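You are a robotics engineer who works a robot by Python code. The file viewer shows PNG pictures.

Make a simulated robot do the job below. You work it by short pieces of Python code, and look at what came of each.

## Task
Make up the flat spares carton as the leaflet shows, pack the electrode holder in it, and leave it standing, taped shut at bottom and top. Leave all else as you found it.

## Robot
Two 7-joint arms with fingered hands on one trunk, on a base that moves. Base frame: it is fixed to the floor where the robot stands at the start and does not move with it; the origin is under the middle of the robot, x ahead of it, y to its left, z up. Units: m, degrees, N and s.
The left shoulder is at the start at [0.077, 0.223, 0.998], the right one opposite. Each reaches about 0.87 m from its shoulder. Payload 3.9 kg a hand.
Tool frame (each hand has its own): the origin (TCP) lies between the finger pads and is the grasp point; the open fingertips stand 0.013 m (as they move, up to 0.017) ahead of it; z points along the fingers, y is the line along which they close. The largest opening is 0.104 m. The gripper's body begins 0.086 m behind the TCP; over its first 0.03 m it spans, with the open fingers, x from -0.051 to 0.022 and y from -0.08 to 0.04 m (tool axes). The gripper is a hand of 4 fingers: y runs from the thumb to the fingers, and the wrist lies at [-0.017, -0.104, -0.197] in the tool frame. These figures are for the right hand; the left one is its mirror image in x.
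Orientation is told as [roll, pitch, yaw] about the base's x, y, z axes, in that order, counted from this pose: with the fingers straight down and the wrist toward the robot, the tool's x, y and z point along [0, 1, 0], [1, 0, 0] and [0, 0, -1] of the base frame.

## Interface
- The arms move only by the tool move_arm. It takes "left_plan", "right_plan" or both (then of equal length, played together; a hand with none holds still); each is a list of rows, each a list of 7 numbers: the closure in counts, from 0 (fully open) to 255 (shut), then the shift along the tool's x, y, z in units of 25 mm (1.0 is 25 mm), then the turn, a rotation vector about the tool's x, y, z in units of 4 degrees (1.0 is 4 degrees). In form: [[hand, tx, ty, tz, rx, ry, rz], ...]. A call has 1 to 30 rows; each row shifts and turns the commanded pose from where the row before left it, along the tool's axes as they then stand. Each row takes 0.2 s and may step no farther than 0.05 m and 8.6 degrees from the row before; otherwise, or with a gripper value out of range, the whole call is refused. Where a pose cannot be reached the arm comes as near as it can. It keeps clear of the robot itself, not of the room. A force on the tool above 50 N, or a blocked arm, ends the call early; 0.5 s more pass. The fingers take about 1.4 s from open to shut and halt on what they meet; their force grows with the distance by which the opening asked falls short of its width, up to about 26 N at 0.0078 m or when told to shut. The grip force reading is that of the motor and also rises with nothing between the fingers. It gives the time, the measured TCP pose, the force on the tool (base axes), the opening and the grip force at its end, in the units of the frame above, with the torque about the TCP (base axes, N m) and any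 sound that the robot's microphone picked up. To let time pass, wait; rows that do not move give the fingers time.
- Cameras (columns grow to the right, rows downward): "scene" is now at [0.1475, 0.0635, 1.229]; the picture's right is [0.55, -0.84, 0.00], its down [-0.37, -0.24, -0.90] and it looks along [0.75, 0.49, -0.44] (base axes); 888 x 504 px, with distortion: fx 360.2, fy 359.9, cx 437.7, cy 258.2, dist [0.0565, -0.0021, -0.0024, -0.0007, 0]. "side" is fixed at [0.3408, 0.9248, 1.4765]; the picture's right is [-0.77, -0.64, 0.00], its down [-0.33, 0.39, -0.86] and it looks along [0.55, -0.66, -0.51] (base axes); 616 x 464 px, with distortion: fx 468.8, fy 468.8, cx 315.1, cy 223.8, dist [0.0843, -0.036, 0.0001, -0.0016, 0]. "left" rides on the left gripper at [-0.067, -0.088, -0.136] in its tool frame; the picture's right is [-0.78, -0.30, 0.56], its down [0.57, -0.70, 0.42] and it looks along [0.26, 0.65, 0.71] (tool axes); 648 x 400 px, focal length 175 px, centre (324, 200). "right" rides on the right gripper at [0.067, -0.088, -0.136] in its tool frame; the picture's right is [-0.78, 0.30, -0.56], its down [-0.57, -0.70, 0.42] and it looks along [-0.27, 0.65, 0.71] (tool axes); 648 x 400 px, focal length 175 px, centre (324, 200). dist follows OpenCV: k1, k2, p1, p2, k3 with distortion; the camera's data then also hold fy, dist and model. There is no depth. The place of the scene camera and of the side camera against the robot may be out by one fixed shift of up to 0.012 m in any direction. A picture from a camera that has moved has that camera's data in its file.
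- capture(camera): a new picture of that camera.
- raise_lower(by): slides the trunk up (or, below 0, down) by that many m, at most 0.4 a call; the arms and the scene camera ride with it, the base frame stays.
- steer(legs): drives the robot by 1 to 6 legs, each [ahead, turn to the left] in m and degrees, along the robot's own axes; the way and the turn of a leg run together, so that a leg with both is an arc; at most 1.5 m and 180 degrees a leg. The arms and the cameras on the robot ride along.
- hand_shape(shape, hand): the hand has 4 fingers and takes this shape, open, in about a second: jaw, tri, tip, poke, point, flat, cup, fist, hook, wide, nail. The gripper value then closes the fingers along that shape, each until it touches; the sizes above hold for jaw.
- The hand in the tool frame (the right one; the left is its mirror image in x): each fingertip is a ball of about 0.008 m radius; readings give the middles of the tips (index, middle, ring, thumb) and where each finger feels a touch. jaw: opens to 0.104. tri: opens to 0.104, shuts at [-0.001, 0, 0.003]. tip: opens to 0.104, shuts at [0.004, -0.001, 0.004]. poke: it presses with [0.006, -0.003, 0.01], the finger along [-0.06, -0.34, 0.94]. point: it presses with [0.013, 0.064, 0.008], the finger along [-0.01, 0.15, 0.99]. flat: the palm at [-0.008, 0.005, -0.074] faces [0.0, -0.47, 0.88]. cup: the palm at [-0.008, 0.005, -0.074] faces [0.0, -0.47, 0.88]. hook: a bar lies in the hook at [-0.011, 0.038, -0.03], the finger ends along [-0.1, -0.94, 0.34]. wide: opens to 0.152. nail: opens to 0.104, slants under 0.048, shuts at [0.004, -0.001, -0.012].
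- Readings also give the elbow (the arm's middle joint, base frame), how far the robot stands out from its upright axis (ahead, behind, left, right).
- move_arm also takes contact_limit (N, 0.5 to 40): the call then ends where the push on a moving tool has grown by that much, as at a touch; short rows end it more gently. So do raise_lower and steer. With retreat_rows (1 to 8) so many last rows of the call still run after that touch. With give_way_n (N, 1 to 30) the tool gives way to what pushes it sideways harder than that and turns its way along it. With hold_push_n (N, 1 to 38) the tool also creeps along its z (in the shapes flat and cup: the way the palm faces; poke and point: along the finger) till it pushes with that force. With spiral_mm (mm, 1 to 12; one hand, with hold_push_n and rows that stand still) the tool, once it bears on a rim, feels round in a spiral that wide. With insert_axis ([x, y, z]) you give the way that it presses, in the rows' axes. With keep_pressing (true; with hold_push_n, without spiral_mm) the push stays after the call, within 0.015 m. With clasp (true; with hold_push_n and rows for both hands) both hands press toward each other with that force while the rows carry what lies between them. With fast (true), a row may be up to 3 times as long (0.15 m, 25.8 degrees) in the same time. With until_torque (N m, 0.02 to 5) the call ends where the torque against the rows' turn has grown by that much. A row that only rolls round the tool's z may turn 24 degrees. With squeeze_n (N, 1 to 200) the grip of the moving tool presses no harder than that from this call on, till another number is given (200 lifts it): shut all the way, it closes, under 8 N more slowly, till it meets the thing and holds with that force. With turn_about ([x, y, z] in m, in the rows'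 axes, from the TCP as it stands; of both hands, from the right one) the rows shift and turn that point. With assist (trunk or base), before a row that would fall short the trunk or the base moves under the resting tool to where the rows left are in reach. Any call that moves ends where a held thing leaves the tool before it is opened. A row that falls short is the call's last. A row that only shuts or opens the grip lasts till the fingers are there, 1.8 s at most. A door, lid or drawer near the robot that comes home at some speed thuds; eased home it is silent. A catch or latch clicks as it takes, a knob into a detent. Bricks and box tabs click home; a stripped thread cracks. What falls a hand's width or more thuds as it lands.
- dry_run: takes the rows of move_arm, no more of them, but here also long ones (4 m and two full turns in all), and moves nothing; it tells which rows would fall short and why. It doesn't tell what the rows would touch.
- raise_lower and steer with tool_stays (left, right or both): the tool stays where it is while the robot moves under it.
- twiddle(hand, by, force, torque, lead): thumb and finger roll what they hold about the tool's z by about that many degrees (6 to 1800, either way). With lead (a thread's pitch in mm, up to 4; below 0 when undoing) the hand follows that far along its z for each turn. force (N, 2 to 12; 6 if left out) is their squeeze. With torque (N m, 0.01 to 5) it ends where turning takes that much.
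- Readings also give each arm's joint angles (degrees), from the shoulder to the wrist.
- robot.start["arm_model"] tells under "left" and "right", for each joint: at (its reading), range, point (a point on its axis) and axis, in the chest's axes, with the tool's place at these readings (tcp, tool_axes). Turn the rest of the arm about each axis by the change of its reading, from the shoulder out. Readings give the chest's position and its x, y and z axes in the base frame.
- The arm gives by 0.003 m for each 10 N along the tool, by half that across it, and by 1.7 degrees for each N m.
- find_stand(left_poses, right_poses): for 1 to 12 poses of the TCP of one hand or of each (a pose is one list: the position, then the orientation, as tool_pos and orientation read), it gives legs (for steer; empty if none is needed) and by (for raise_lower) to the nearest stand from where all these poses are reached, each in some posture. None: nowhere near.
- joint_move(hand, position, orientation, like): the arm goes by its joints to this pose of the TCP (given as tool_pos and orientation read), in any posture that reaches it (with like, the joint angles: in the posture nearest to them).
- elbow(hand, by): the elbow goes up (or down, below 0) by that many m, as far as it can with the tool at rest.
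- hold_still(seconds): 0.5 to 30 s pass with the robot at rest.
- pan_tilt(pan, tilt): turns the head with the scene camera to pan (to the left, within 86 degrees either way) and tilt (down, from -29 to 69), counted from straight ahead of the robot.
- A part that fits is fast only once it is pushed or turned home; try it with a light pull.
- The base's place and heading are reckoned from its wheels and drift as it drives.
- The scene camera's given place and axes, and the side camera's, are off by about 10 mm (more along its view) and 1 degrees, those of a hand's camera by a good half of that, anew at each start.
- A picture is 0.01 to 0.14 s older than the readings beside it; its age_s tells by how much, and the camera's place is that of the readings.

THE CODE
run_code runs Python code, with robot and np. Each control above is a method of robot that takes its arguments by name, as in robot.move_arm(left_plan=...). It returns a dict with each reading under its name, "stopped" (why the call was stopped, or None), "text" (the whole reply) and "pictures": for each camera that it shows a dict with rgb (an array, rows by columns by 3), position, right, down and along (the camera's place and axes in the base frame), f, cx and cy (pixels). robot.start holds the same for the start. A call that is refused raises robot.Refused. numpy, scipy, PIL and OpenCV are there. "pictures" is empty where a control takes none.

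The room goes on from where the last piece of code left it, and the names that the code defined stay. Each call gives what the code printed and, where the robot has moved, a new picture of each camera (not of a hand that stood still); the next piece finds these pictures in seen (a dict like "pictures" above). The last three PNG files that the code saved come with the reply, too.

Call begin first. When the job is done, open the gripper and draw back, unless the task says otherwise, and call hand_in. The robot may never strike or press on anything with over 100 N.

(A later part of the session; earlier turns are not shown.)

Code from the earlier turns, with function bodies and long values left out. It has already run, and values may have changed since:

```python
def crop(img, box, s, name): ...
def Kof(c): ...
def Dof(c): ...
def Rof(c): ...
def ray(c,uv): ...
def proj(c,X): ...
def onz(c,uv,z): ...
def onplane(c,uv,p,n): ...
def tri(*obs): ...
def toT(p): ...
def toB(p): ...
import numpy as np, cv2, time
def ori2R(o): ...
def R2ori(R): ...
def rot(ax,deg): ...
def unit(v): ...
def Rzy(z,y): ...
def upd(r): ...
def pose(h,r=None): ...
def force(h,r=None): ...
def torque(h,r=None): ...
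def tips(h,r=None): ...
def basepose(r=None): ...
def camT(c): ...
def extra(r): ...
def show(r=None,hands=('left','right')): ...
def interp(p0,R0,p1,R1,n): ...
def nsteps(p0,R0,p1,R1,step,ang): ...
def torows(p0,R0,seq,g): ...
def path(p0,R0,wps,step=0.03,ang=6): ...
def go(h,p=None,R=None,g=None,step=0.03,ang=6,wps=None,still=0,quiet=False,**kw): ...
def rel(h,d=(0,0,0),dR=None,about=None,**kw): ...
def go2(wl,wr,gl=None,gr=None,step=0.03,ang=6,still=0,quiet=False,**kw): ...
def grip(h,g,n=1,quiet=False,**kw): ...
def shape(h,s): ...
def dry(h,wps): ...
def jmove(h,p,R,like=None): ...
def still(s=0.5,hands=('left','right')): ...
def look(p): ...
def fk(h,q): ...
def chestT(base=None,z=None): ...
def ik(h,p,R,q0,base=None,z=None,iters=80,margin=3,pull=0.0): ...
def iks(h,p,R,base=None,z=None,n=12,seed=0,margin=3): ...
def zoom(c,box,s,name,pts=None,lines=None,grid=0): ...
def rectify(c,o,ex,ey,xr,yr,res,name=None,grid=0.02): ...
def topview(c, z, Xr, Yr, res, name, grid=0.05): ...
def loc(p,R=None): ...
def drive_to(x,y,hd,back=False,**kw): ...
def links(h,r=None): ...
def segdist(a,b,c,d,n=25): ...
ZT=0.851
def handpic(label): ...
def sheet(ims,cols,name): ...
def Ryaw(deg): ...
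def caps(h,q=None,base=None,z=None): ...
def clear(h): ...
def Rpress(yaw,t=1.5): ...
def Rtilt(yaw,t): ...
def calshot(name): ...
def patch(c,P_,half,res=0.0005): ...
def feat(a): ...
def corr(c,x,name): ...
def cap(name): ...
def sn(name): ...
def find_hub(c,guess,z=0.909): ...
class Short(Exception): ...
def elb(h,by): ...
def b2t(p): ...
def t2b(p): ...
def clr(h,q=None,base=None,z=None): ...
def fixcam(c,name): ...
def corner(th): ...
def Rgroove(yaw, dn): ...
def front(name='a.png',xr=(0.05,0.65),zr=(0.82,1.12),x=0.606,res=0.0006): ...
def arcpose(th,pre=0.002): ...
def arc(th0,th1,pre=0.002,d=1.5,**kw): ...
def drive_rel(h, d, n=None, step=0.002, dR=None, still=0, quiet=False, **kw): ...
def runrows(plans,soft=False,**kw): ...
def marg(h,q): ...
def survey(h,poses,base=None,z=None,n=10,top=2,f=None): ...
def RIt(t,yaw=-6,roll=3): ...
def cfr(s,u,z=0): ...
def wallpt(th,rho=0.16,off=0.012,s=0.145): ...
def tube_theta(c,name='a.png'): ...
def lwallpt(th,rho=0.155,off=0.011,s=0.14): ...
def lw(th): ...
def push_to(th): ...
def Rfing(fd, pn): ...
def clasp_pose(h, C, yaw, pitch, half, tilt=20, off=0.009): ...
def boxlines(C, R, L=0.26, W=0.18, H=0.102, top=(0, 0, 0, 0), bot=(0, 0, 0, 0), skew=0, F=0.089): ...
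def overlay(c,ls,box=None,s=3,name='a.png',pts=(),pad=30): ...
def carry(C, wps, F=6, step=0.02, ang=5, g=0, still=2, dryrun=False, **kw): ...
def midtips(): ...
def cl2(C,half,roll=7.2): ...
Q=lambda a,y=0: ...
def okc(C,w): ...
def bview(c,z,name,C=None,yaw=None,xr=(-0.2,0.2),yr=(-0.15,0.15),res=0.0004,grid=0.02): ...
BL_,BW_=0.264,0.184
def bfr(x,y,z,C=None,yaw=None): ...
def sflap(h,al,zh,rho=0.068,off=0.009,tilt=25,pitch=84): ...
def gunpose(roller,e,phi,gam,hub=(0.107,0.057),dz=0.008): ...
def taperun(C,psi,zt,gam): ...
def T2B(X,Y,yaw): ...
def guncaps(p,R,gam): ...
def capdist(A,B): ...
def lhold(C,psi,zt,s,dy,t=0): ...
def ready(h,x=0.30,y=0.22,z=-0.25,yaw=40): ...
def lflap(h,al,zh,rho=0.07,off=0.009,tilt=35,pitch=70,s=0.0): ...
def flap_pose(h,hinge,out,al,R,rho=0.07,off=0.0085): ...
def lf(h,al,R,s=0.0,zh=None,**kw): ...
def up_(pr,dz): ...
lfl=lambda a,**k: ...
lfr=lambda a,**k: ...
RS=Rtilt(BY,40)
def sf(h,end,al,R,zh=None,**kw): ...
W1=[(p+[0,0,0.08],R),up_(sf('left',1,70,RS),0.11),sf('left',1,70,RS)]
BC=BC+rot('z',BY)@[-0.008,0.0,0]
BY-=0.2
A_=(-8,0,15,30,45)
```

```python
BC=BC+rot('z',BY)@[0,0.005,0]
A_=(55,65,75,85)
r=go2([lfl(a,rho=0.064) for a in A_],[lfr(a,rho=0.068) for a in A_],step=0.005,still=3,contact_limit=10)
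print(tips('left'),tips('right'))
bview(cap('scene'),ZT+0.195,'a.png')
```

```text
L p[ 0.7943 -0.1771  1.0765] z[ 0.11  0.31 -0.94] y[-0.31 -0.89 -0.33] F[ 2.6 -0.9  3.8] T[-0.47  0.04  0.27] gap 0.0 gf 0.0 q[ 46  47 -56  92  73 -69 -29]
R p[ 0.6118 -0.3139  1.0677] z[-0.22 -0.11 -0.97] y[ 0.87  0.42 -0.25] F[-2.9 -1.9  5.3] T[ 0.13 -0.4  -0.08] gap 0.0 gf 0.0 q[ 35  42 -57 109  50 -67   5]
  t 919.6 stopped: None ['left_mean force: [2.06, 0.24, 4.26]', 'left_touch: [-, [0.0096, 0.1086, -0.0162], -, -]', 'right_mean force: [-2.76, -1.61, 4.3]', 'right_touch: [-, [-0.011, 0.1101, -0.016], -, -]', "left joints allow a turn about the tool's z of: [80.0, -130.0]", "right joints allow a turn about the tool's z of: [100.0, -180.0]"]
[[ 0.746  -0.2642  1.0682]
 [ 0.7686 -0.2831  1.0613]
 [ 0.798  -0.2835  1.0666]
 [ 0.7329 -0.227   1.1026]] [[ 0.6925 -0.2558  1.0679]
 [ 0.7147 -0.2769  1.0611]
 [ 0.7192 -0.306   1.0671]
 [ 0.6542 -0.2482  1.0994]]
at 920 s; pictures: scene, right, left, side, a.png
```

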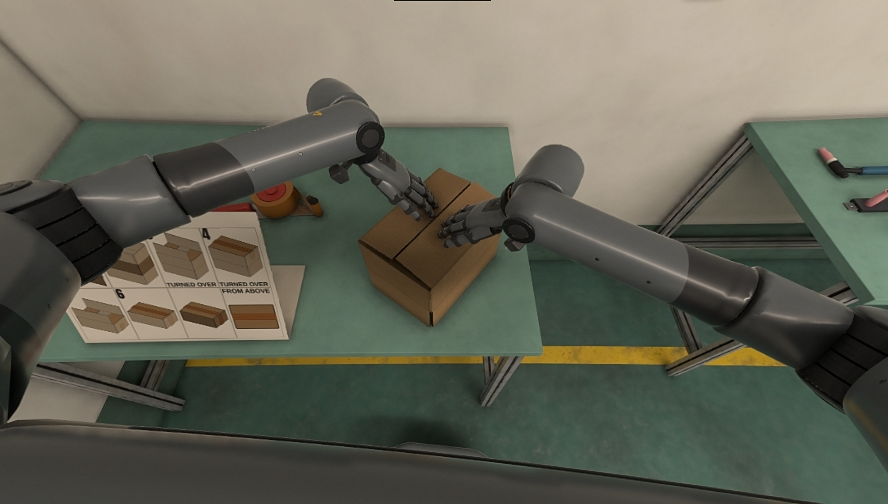

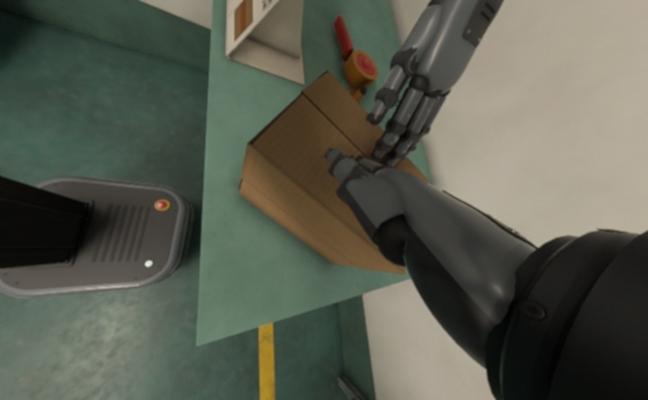

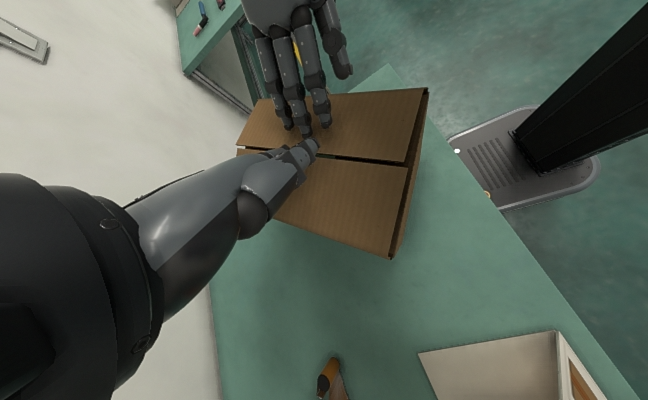

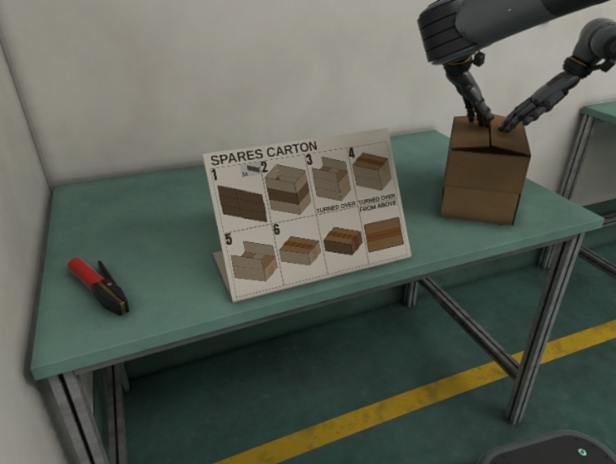

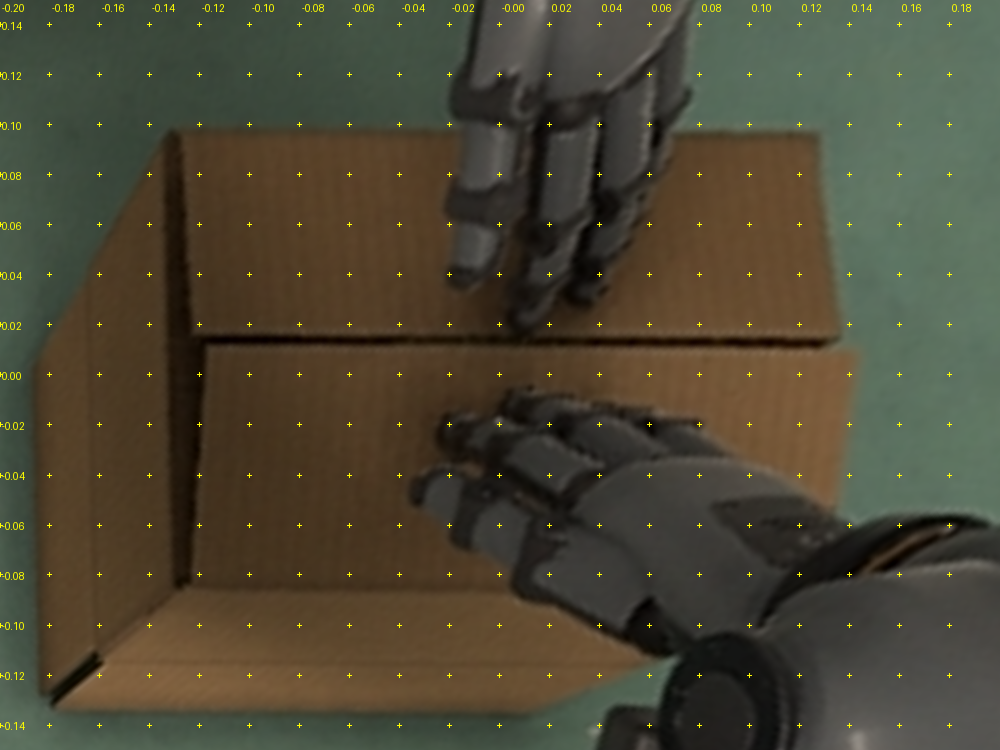

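```python
pl,Rl_=pose('left'); pr,Rr_=pose('right')
r=go2([(pl+[0,0,-0.016],Rl_)],[(pr+[0,0,-0.016],Rr_)],step=0.002,contact_limit=6)
print(tips('left')[1],tips('right')[1]); still(1.0)
bview(cap('scene'),ZT+0.195,'a.png'); zoom(cap('side'),(430,90,570,240),6,'b.png')
```

```text
L p[ 0.7927 -0.1791  1.0656] z[ 0.11  0.3  -0.95] y[-0.32 -0.89 -0.32] F[-0.1 -0.4  2.7] T[-0.35  0.12 -0.01] gap 0.0 gf 0.1 q[ 45  46 -57  90  72 -67 -31]
R p[ 0.614  -0.3138  1.0586] z[-0.21 -0.11 -0.97] y[ 0.88  0.42 -0.24] F[-0.2  0.8  2.7] T[ 0.15 -0.33  0.08] gap 0.0 gf 0.1 q[ 35  42 -58 108  49 -66   4]
  t 921.8 stopped: stopped in row 8 (left hand): the force on the tool changed by as much as was asked; the commanded pose now lies on the row's line, as far along as the tool got ['left_touch: [-, [0.0114, 0.1069, -0.0147], -, -]', 'right_touch: [-, [-0.0107, 0.1074, -0.0123], -, -]', "left joints allow a turn about the tool's z of: [70.0, -130.0]", "right joints allow a turn about the tool's z of: [110.0, -180.0]", "stopped in row 8 (left hand): the force on the tool changed by as much as was asked; the commanded pose now lies on the row's line, as far along as the tool got"]
[ 0.7674 -0.2812  1.0502] [ 0.7152 -0.2787  1.052 ]
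L p[ 0.7937 -0.1795  1.0655] z[ 0.11  0.31 -0.94] y[-0.32 -0.89 -0.33] F[-0.2 -1.4  4.3] T[-0.46  0.12  0.01] gap 0.0 gf 0.0 q[ 46  46 -57  90  72 -68 -30]
R p[ 0.6125 -0.3145  1.0585] z[-0.22 -0.11 -0.97] y[ 0.87  0.42 -0.25] F[-0.3 -0.5  2.3] T[ 0.1  -0.38  0.  ] gap 0.0 gf 0.0 q[ 35  41 -58 108  49 -66   4]
  t 922.8 stopped: None ['left_mean force: [-0.35, -1.34, 3.97]', 'left_touch: [-, [0.0109, 0.1068, -0.0144], -, -]', 'right_mean force: [-0.05, -0.23, 3.62]', 'right_touch: [-, [-0.0106, 0.1083, -0.0135], -, -]']
at 923 s; pictures: scene, right, left, side, a.png, b.png
```

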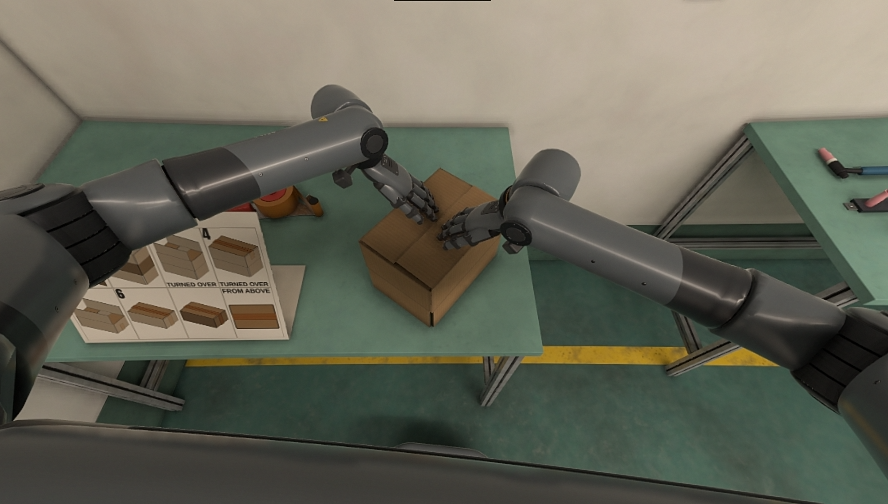

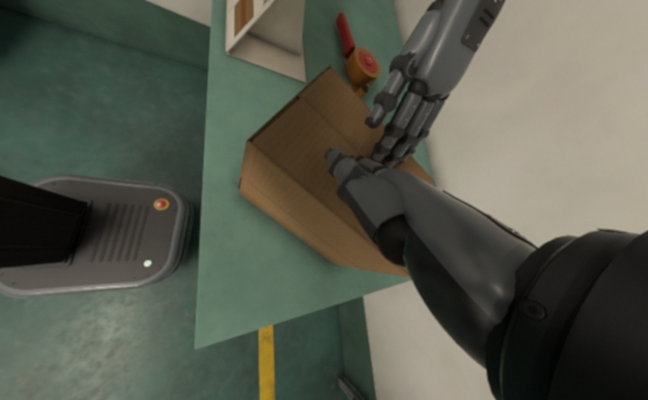

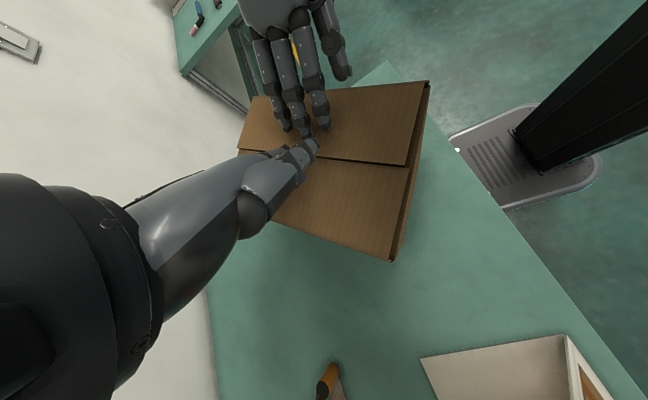

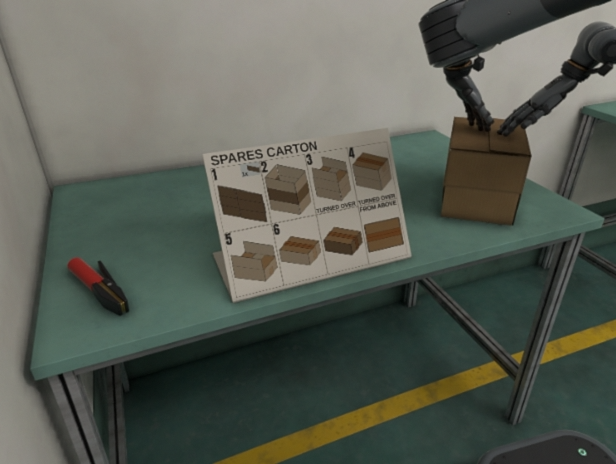

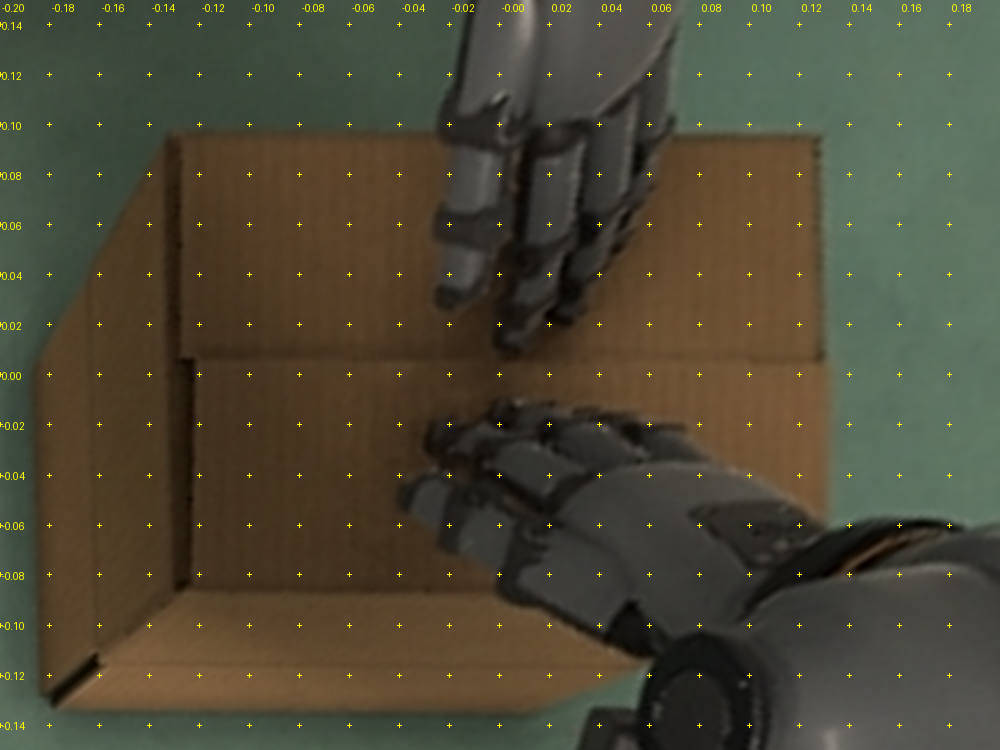

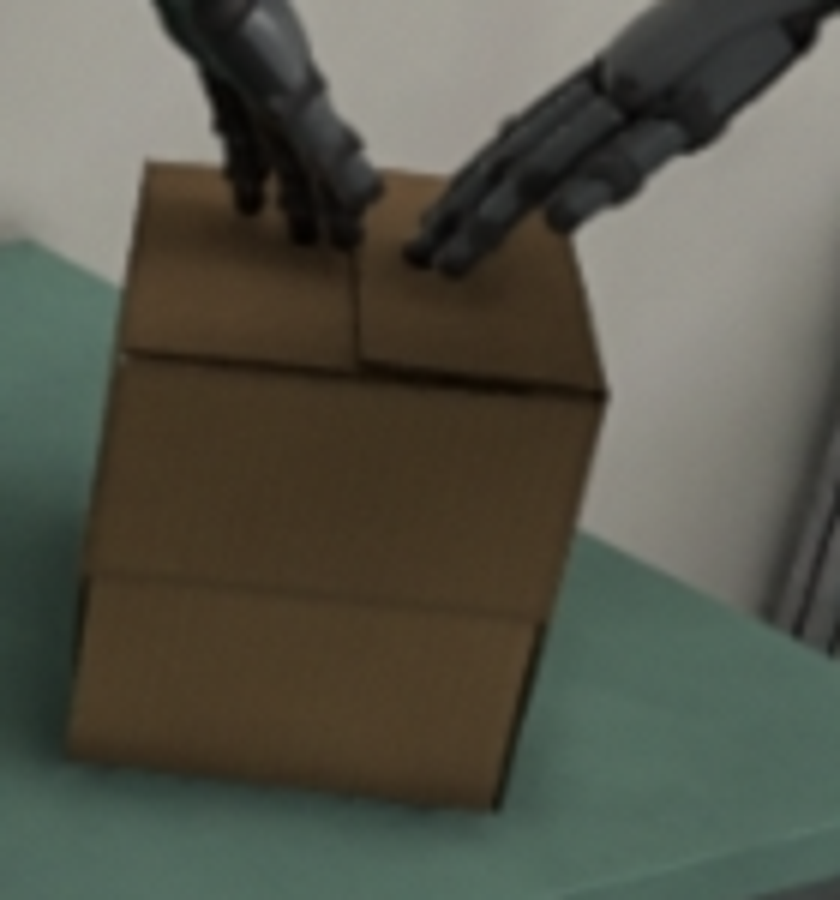

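```python
r=still(15.0); r=still(1.5)
BC=BC+rot('z',BY)@[0.001,0.005,0]; BY-=0.2
A_=(80,65,50,35)
r=go2([lfl(a,rho=0.066) for a in A_],[lfr(a,rho=0.066) for a in A_],step=0.008,still=3)
overlay(cap('scene'),boxlines(BC,rot('z',BY),L=BL_,W=BW_,top=(90,90,55,55),F=0.091),s=3,name='a.png',pad=50); zoom(cap('side'),(430,90,570,240),6,'b.png')
```

```text
L p[ 0.7942 -0.178   1.0639] z[ 0.12  0.31 -0.94] y[-0.32 -0.89 -0.33] F[0.2 0.5 5.4] T[-0.49  0.12 -0.1 ] gap 0.0 gf 0.2 q[ 46  46 -57  90  72 -68 -30]
R p[ 0.6112 -0.3148  1.0571] z[-0.23 -0.11 -0.97] y[ 0.87  0.42 -0.25] F[ 0.6 -0.6  1.7] T[ 0.06 -0.24 -0.07] gap 0.0 gf 0.2 q[ 35  41 -58 107  50 -66   4]
  t 937.8 stopped: None ['left_mean force: [-0.48, -0.63, 4.12]', 'left_touch: [-, [0.0117, 0.1083, -0.0145], -, -]', 'right_mean force: [0.26, -0.16, 3.02]', 'right_touch: [-, [-0.0106, 0.1076, -0.0129], -, -]']
L p[ 0.7935 -0.1788  1.0663] z[ 0.12  0.3  -0.95] y[-0.32 -0.89 -0.32] F[-1.4 -0.1  6.3] T[-0.63  0.2  -0.08] gap 0.0 gf 0.0 q[ 45  46 -57  90  72 -68 -31]
R p[ 0.6127 -0.3144  1.0586] z[-0.22 -0.11 -0.97] y[ 0.87  0.42 -0.25] F[-0.3  0.2  3.6] T[ 0.16 -0.37 -0.02] gap 0.0 gf 0.1 q[ 35  41 -58 108  50 -66   4]
  t 939.3 stopped: None ['left_mean force: [-0.63, -0.54, 5.53]', 'left_touch: [-, [0.0114, 0.1065, -0.0113], -, -]', 'right_mean force: [0.15, -0.02, 3.47]', 'right_touch: [-, [-0.0113, 0.1058, -0.011], -, -]']
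L p[ 0.8375 -0.1574  1.1233] z[ 0.11  0.34 -0.93] y[-0.31 -0.88 -0.36] F[0.6 0.2 0.2] T[-0.01  0.01 -0.01] gap 0.0 gf 0.1 q[ 50  50 -53  88  78 -75 -34]
R p[ 0.5832 -0.3285  1.1087] z[-0.24 -0.12 -0.96] y[ 0.87  0.42 -0.27] F[-0.3  0.3 -0.3] T[ 0.01  0.01 -0.03] gap 0.0 gf 0.0 q[ 34  49 -53 118  54 -72   6]
  t 942.5 stopped: None ['left_mean force: [0.01, 0.19, -0.01]', 'right_mean force: [0.19, 0.25, 0.25]', "left joints allow a turn about the tool's z of: [70.0, -130.0]", "right joints allow a turn about the tool's z of: [90.0, -190.0]"]
at 943 s; pictures: scene, right, left, side, a.png, b.png
```

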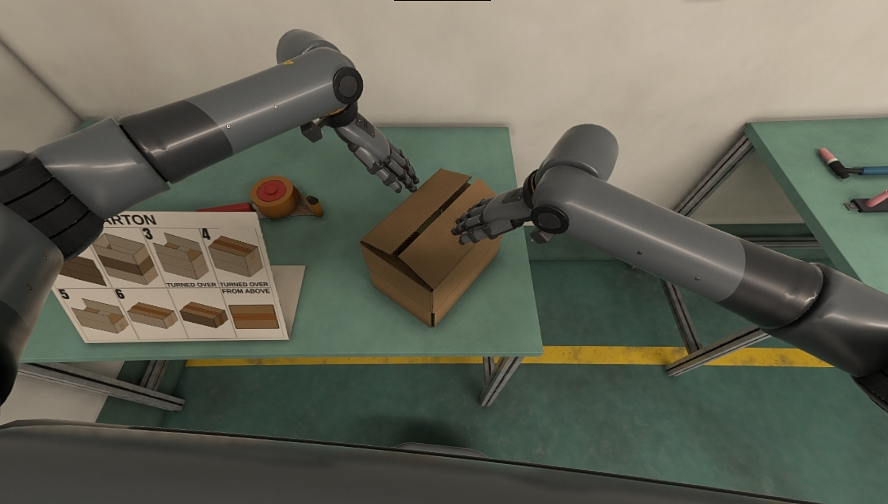

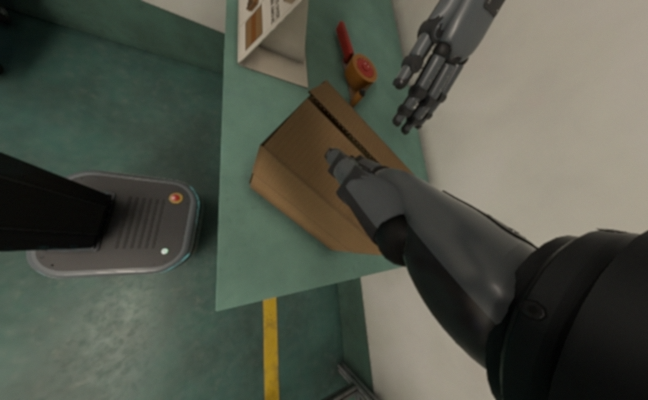

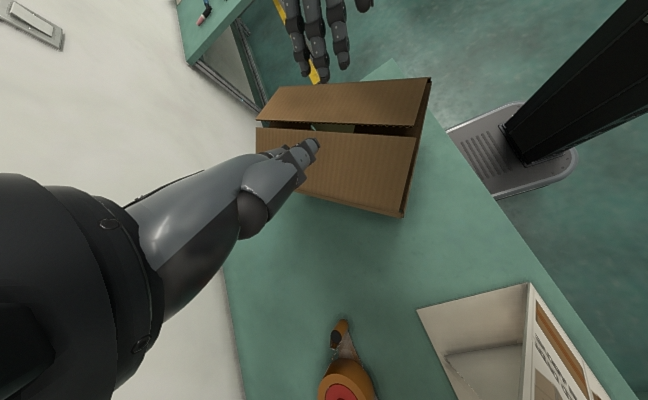

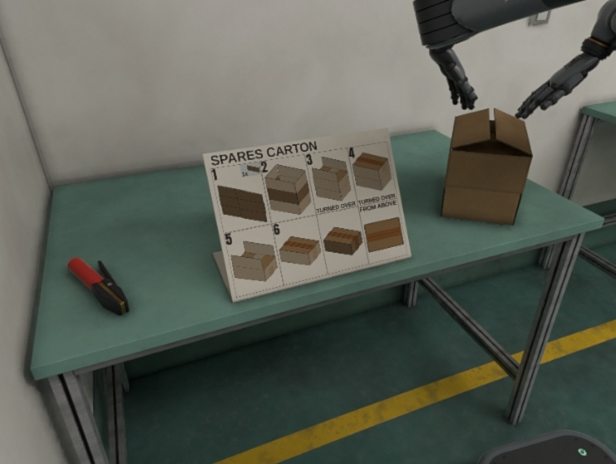

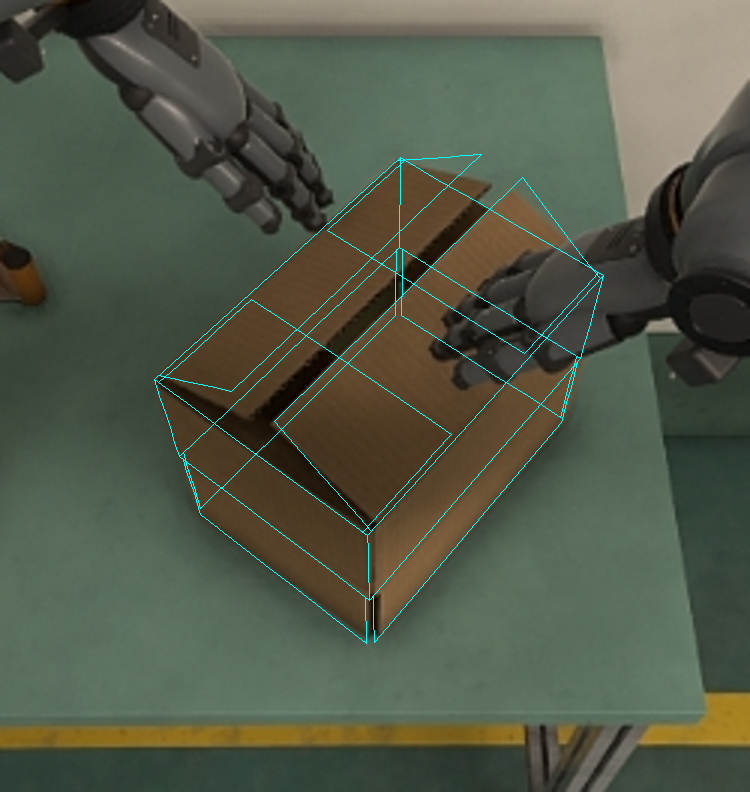

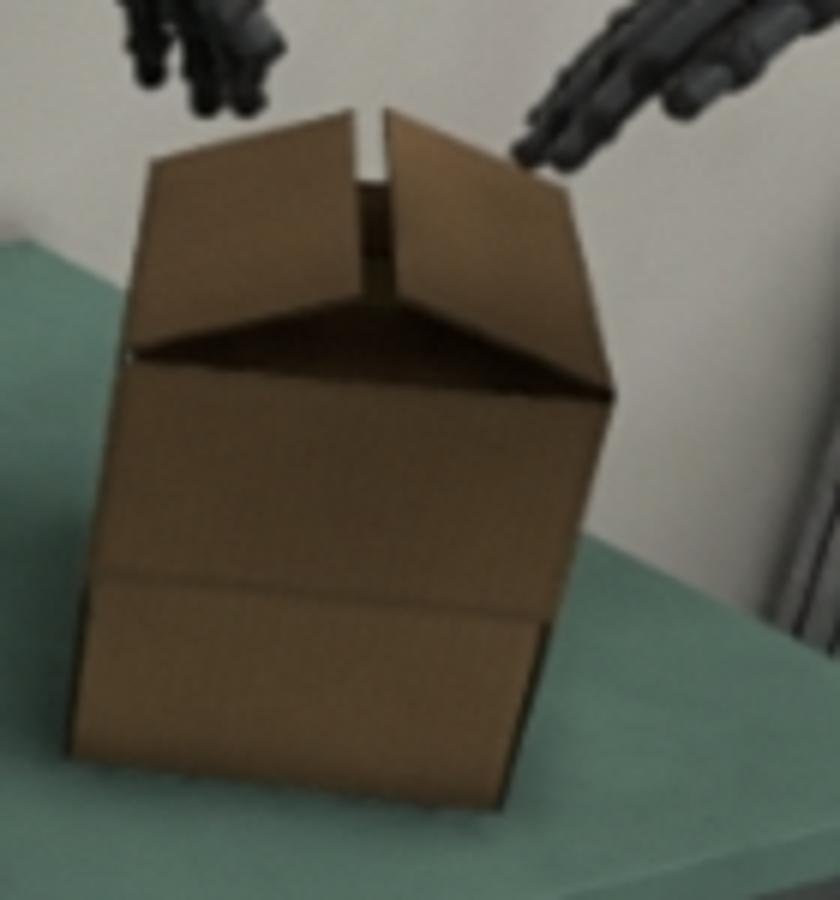

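```python
pl,Rl_=pose('left'); pr,Rr_=pose('right')
r=go2([(pl+[0.0,0.03,0.12],Rl_)],[(pr+[0,-0.03,0.12],Rr_)])
g0=t2b(np.array([1.003,0.554,0.909]))
for nm in ('scene','left'):
    c=cap(nm); print(nm,find_hub(c,g0[:2]))
hubB=find_hub(cap('scene'),g0[:2])[0]
cs=cap('scene'); rectify(cs,[hubB[0],hubB[1],0.88],rot('z',74-90)@[1,0,0],rot('z',74)@[1,0,0],(-0.12,0.12),(-0.14,0.22),0.0004,'a.png',grid=0.02)
Rg=Ryaw(74-55)
pg=np.array([*hubB,0.888])+Rg@[0.005,0.002,0]
for rb in ((0.40,0.30,15),(0.42,0.35,20),(0.42,0.40,10),(0.42,0.30,30),(0.40,0.45,5)):
    for zc in (1.36,1.44):
        print(rb,zc,survey('right',[(pg+[0,0,dz],Rg) for dz in (0.15,0,0.3)],base=list(T2B(*rb)),z=zc,n=6,top=3))
```

```text
L p[ 0.8356 -0.1278  1.2433] z[ 0.11  0.34 -0.93] y[-0.31 -0.88 -0.36] F[-0.9  0.5 -0.2] T[ 0.02  0.01 -0.01] gap 0.0 gf 0.1 q[ 54  60 -45 100  88 -86 -30]
R p[ 0.585  -0.3592  1.2265] z[-0.24 -0.12 -0.96] y[ 0.87  0.42 -0.27] F[-0.9 -0.5  0.4] T[-0.01 -0.01 -0.01] gap 0.0 gf 0.1 q[ 42  55 -41 123  70 -83   5]
  t 944.1 stopped: None ["left joints allow a turn about the tool's z of: [140.0, -190.0]", "right joints allow a turn about the tool's z of: [150.0, -180.0]"]
scene (array([1.1285, 0.0154]), np.float64(0.0372632164608108))
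left (array([1.1275, 0.0158]), np.float64(0.036429568937495944))
(0.4, 0.3, 15) 1.36 [(33, [55, 20, -60, 82, 35, -61, 38], [66, 23, -51, 90, 46, -77, 37], 0.064, 0.084), (32, [53, 19, -58, 82, 34, -63, 36], [64, 21, -49, 90, 44, -78, 36], 0.063, 0.084), (15, [92, 27, -104, 64, -93, 31, -147], [104, 36, -98, 71, -82, 43, -153], 0.113, 0.084)]
(0.4, 0.3, 15) 1.44 [(17, [48, 14, -61, 72, 28, -53, 35], [56, 19, -52, 87, 36, -72, 34], 0.036, 0.084), (16, [46, 12, -56, 71, 26, -55, 32], [54, 16, -48, 86, 33, -74, 31], 0.033, 0.084), (3, [32, -20, -14, 63, -6, -60, -2], [41, -20, -13, 78, -4, -82, 0], 0.018, 0.084)]
(0.42, 0.35, 20) 1.36 [(34, [44, 35, -56, 101, 32, -65, 41], [56, 38, -47, 109, 46, -81, 41], 0.076, 0.084), (32, [42, 33, -54, 101, 31, -67, 39], [54, 36, -44, 108, 44, -83, 39], 0.074, 0.084), (27, [88, 45, -99, 85, -109, 35, -134], [102, 54, -97, 90, -91, 44, -145], 0.113, 0.084)]
(0.42, 0.35, 20) 1.44 [(38, [37, 28, -56, 91, 24, -57, 38], [46, 33, -48, 106, 36, -75, 38], 0.058, 0.084), (37, [34, 25, -51, 91, 22, -59, 33], [43, 29, -43, 105, 33, -78, 34], 0.053, 0.084), (34, [82, 38, -103, 77, -116, 29, -129], [98, 50, -102, 89, -99, 37, -138], 0.113, 0.084)]
(0.42, 0.4, 10) 1.36 [(34, [45, 28, -56, 98, 34, -65, 33], [57, 31, -47, 106, 47, -81, 34], 0.061, 0.084), (19, [88, 39, -98, 82, -104, 33, -145], [101, 48, -94, 88, -87, 43, -153], 0.113, 0.084), (3, [116, 24, -144, 88, -21, -2, 169], [134, 34, -143, 94, -18, 12, 168], 0.113, 0.084)]
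(0.42, 0.4, 10) 1.44 [(36, [42, 26, -63, 89, 30, -54, 34], [52, 31, -54, 104, 41, -71, 35], 0.047, 0.084), (35, [40, 24, -59, 89, 28, -56, 31], [49, 29, -51, 103, 39, -73, 32], 0.044, 0.084), (10, [78, 33, -97, 74, -112, 29, -144], [94, 44, -96, 86, -97, 38, -148], 0.113, 0.084)]
(0.42, 0.3, 30) 1.36 [(34, [87, 52, -100, 87, -113, 37, -126], [102, 61, -98, 92, -94, 46, -138], 0.113, 0.084), (31, [39, 38, -50, 102, 29, -68, 45], [51, 41, -41, 110, 43, -84, 44], 0.084, 0.084), (25, [34, 31, -43, 101, 25, -72, 38], [46, 33, -34, 109, 36, -90, 38], 0.078, 0.084)]
(0.42, 0.3, 30) 1.44 [(37, [34, 33, -53, 93, 22, -59, 44], [43, 38, -44, 107, 34, -77, 43], 0.071, 0.084), (37, [81, 44, -103, 80, -121, 32, -120], [97, 56, -103, 91, -103, 39, -131], 0.113, 0.084), (30, [26, 21, -39, 91, 15, -64, 30], [35, 24, -32, 105, 23, -85, 30], 0.055, 0.084)]
(0.4, 0.45, 5) 1.36 [(37, [47, 28, -55, 96, 39, -62, 26], [58, 31, -46, 103, 51, -78, 27], 0.044, 0.084), (3, [75, 39, -81, 79, -106, 40, -162], [87, 47, -77, 84, -93, 51, -164], 0.113, 0.084), (3, [110, 29, -137, 83, -32, 4, 169], [127, 38, -136, 90, -28, 17, 169], 0.113, 0.084)]
(0.4, 0.45, 5) 1.44 [(37, [48, 29, -67, 88, 37, -49, 30], [57, 36, -59, 102, 49, -64, 32], 0.034, 0.084), (34, [42, 24, -58, 87, 34, -54, 23], [51, 29, -50, 101, 44, -71, 26], 0.026, 0.084), (3, [34, 14, -29, 73, -145, 59, 169], [39, 8, -15, 87, -151, 83, 169], 0.071, 0.084)]
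at 944 s; pictures: scene, right, left, side, a.png
```

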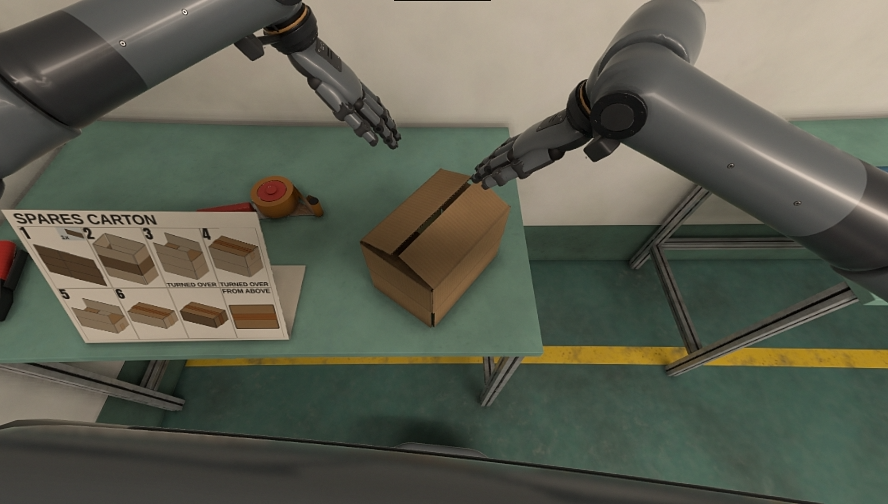

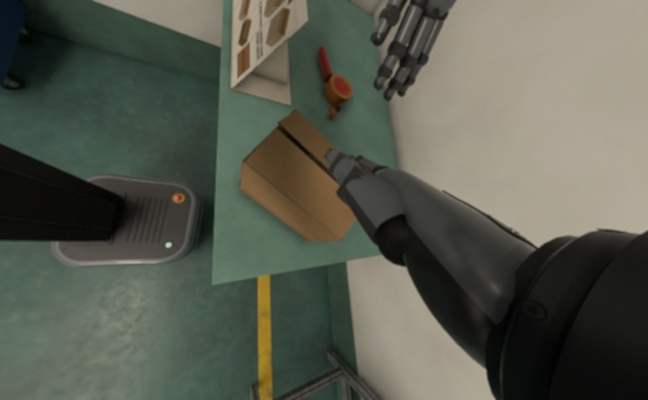

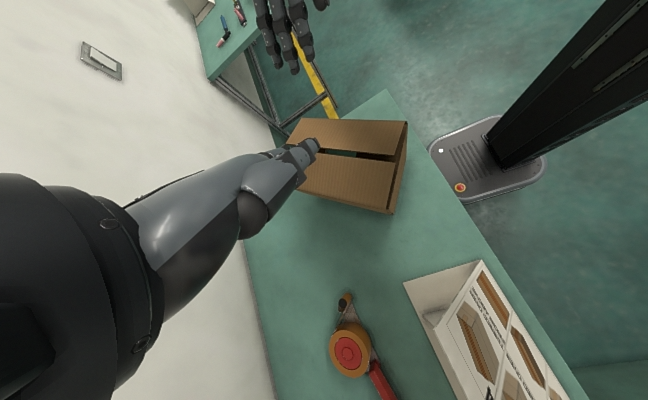

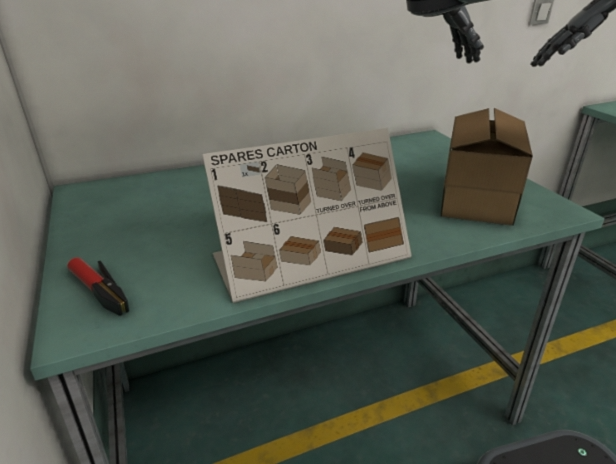

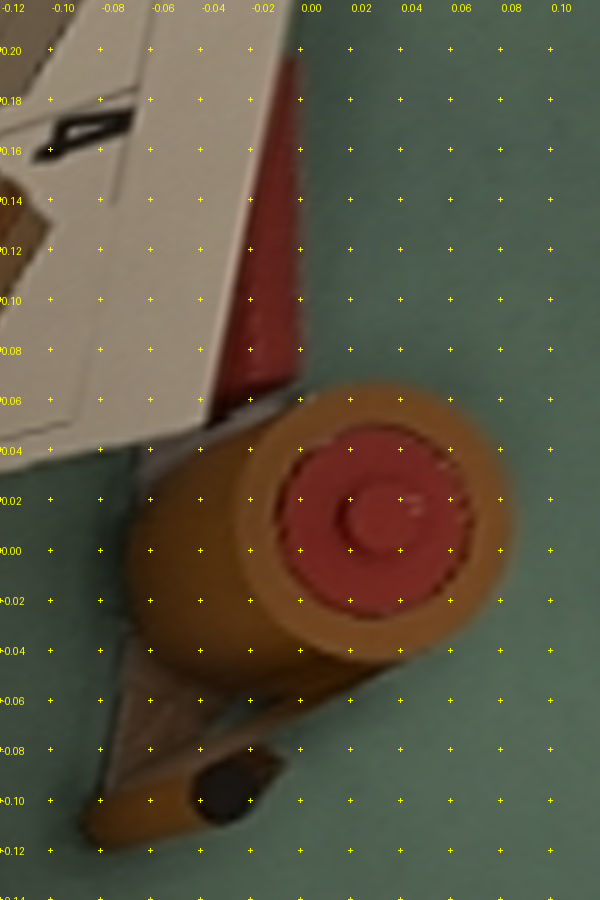

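```python
pl,Rl_=pose('left'); r=go('left',pl+[0,0,0.04],Rl_)
for h in ('left','right'): print(h,min(min(a[2],b[2])-rr_ for a,b,rr_ in caps(h).values()),tips(h)[:,2].min())
shape('right','wide')
drive_to(*T2B(0.41,0.29,33))
look([*hubB,0.9])
cs=cap('scene'); hubB,rad=find_hub(cs,hubB); print(hubB,rad, clr('left'),clr('right'))
rectify(cs,[hubB[0],hubB[1],0.895],rot('z',74-90)@[1,0,0],rot('z',74)@[1,0,0],(-0.12,0.12),(-0.14,0.22),0.0004,'a.png',grid=0.02)
```

```text
L p[ 0.8354 -0.1278  1.2845] z[ 0.11  0.34 -0.93] y[-0.31 -0.88 -0.36] F[ 0.1 -0.2  0.8] T[-0.01  0.02  0.05] gap 0.0 gf 0.1 q[ 57  61 -42 100  90 -90 -28]
  t 945.0 stopped: None ["left joints allow a turn about the tool's z of: [140.0, -210.0]"]
left 1.3140065881434018 1.264526434071835
right 1.2620144201132741 1.2159571066448236
[[0, 46.41888693798626], [0.26843592337485145, 0], [0, -7.318886937986264]] [0.5    0.0662 4.9   ] None []
[1.1325 0.0161] 0.03752709040078428 ('palm', 0.203, 0.33, 'palm', 0.464) ('palm', 0.191, 0.364, 'palm', 0.412)
at 952 s; pictures: scene, right, left, side, a.png
```

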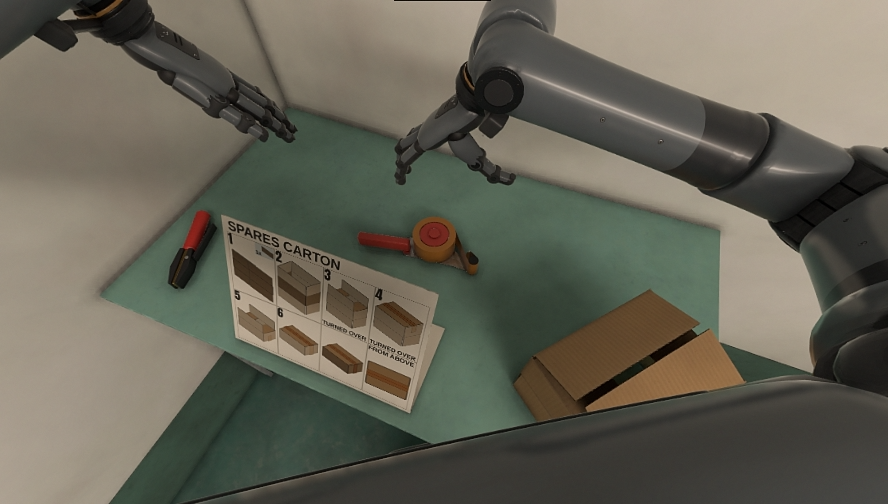

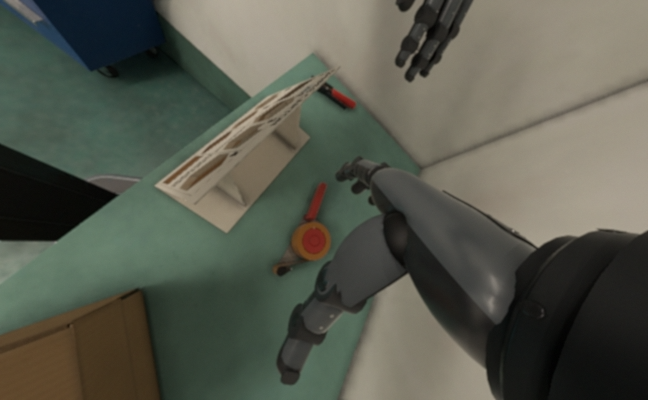

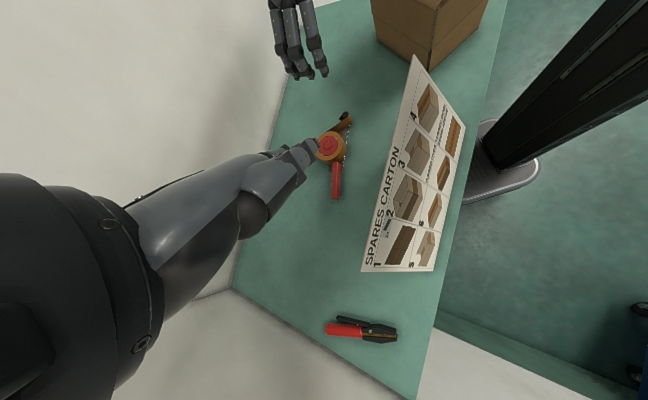

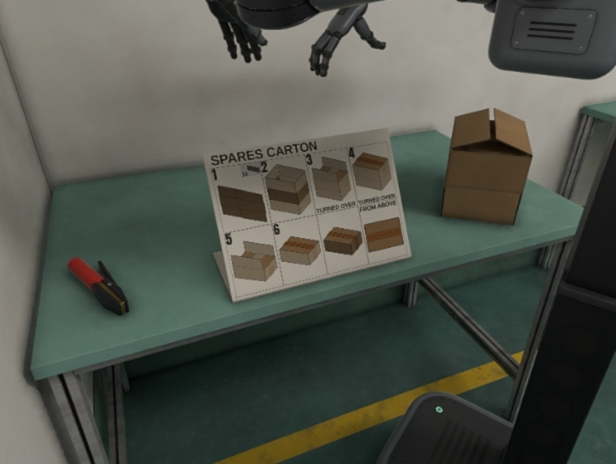

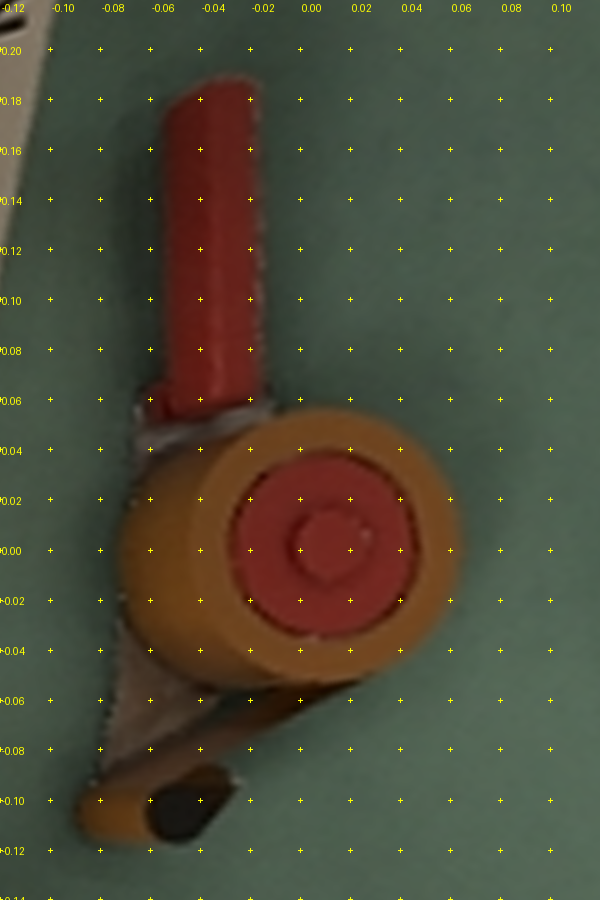

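```python
r=upd(robot.raise_lower(by=-0.06)); print(r['chest position'])
pg=np.array([*hubB,0.888])+Rg@[0.005,0.002,0]
p,R=pose('right')
w=[(pg+[0,-0.02,0.27],Rg),(pg+[0,0,0.10],Rg)]
print(dry('right',w+[(pg,Rg)]))
r=go('right',wps=w,g=20); print(clr('right'),clr('left'))
q,e_,_=ik('right',pg,Rg,np.array(r['right_joint angles'])); print(q.round(),e_,clr('right',q))
print(find_hub(cap('right'),hubB), find_hub(cap('scene'),hubB))
```

```text
[0.4986, 0.0645, 1.4166]
every row is in reach
right fingertips at the last pose, as now bent (base frame): [[1.208, 0.064, 0.902], [1.218, 0.04, 0.902], [1.225, 0.015, 0.905], [1.055, -0.005, 0.902]]
R p[1.1339 0.0221 0.9894] z[ 0. -0. -1.] y[0.94 0.33 0.  ] F[-0.5  0.2  0.9] T[-0.03  0.02  0.  ] gap 0.1417 gf 0.0 q[ 34  34 -54  88  22 -54  45]
  t 957.2 stopped: None ["right joints allow a turn about the tool's z of: [110.0, -90.0]"]
('fore', 0.086, 0.252, 'palm', 0.186) ('palm', 0.147, 0.33, 'palm', 0.404)
[ 32.  26. -58.  69.  16. -40.  47.] 3.6223920717097628e-06 ('fore', 0.077, 0.255, 'palm', 0.084)
(array([1.1339, 0.0195]), np.float64(0.03703185881307224)) (array([1.1284, 0.0221]), np.float64(0.03390892045417249))
at 957 s; pictures: scene, right, left, side
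```

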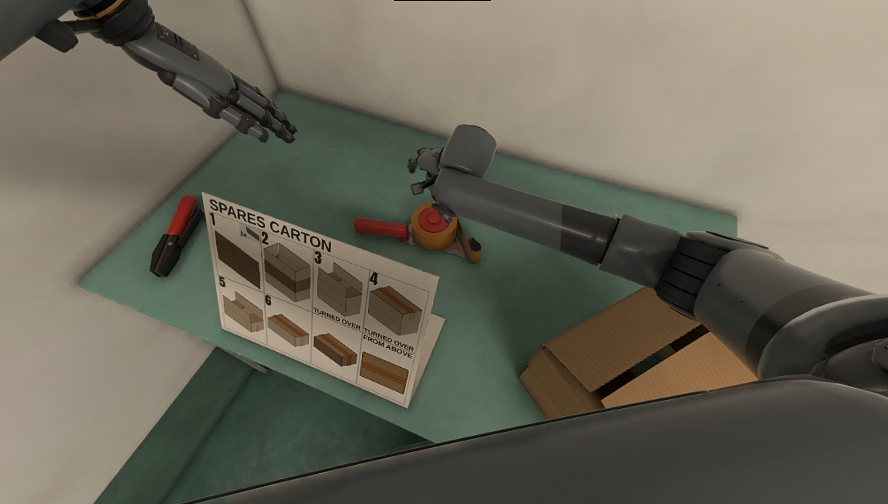

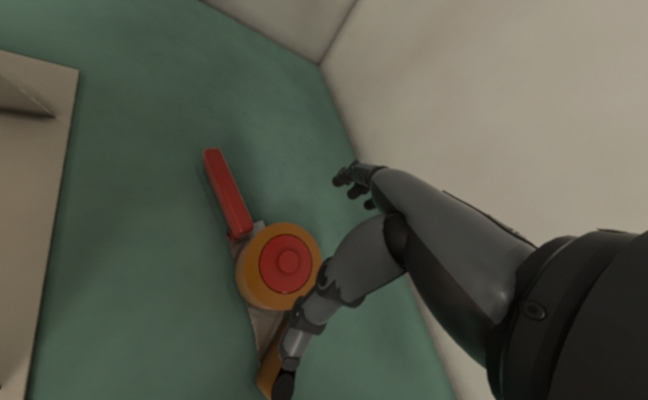

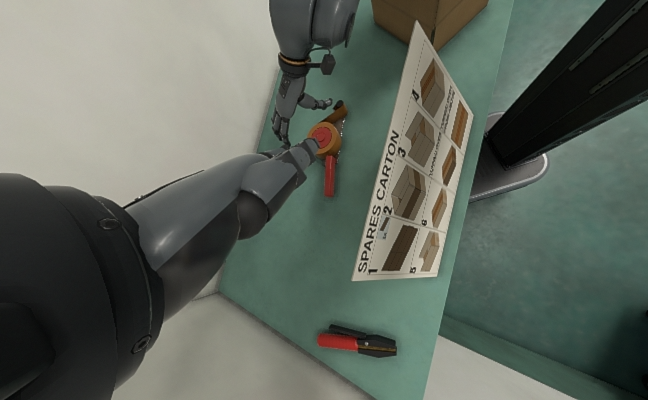

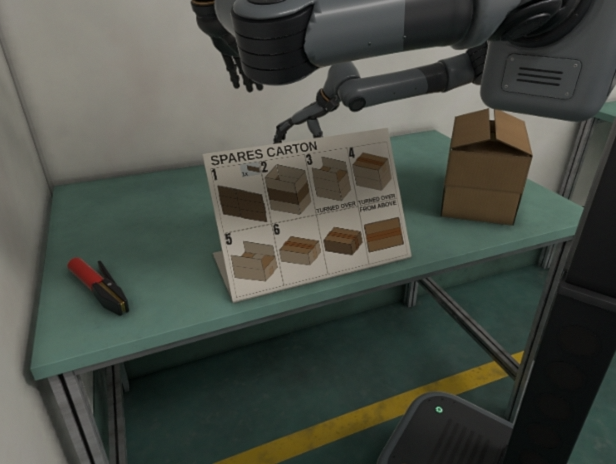

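```python
def boxdist(Cp,ztop=1.085):
    R=rot('z',BY); best=(9,'')
    for k,(a,b,r_) in Cp.items():
        for x in np.linspace(a,b,10):
            v=R.T@(x-[BC[0],BC[1],0]); d=np.linalg.norm([max(abs(v[0])-BL_/2,0),max(abs(v[1])-BW_/2,0),max(v[2]-ztop,0)])-r_
            if d<best[0]: best=(round(float(d),3),k)
    return best
print(boxdist(caps('right',q)))
hubB=np.array([1.133,0.018]); pg=np.array([*hubB,0.888])+Rg@[0.005,0.002,0]
if boxdist(caps('right',q))[0]>0.04:
    r=go('right',pg+[0,0,0.045],Rg,g=20)
    r=go('right',pg,Rg,g=20,step=0.01,contact_limit=8); print(clr('right'),boxdist(caps('right')))
    r=grip('right',255,2,squeeze_n=200)
    print(r['right_fingertips'],r['right_touch'])
```

```text
(0.016, 'elbow')
at 957 s; pictures: none, as the robot has not moved
```

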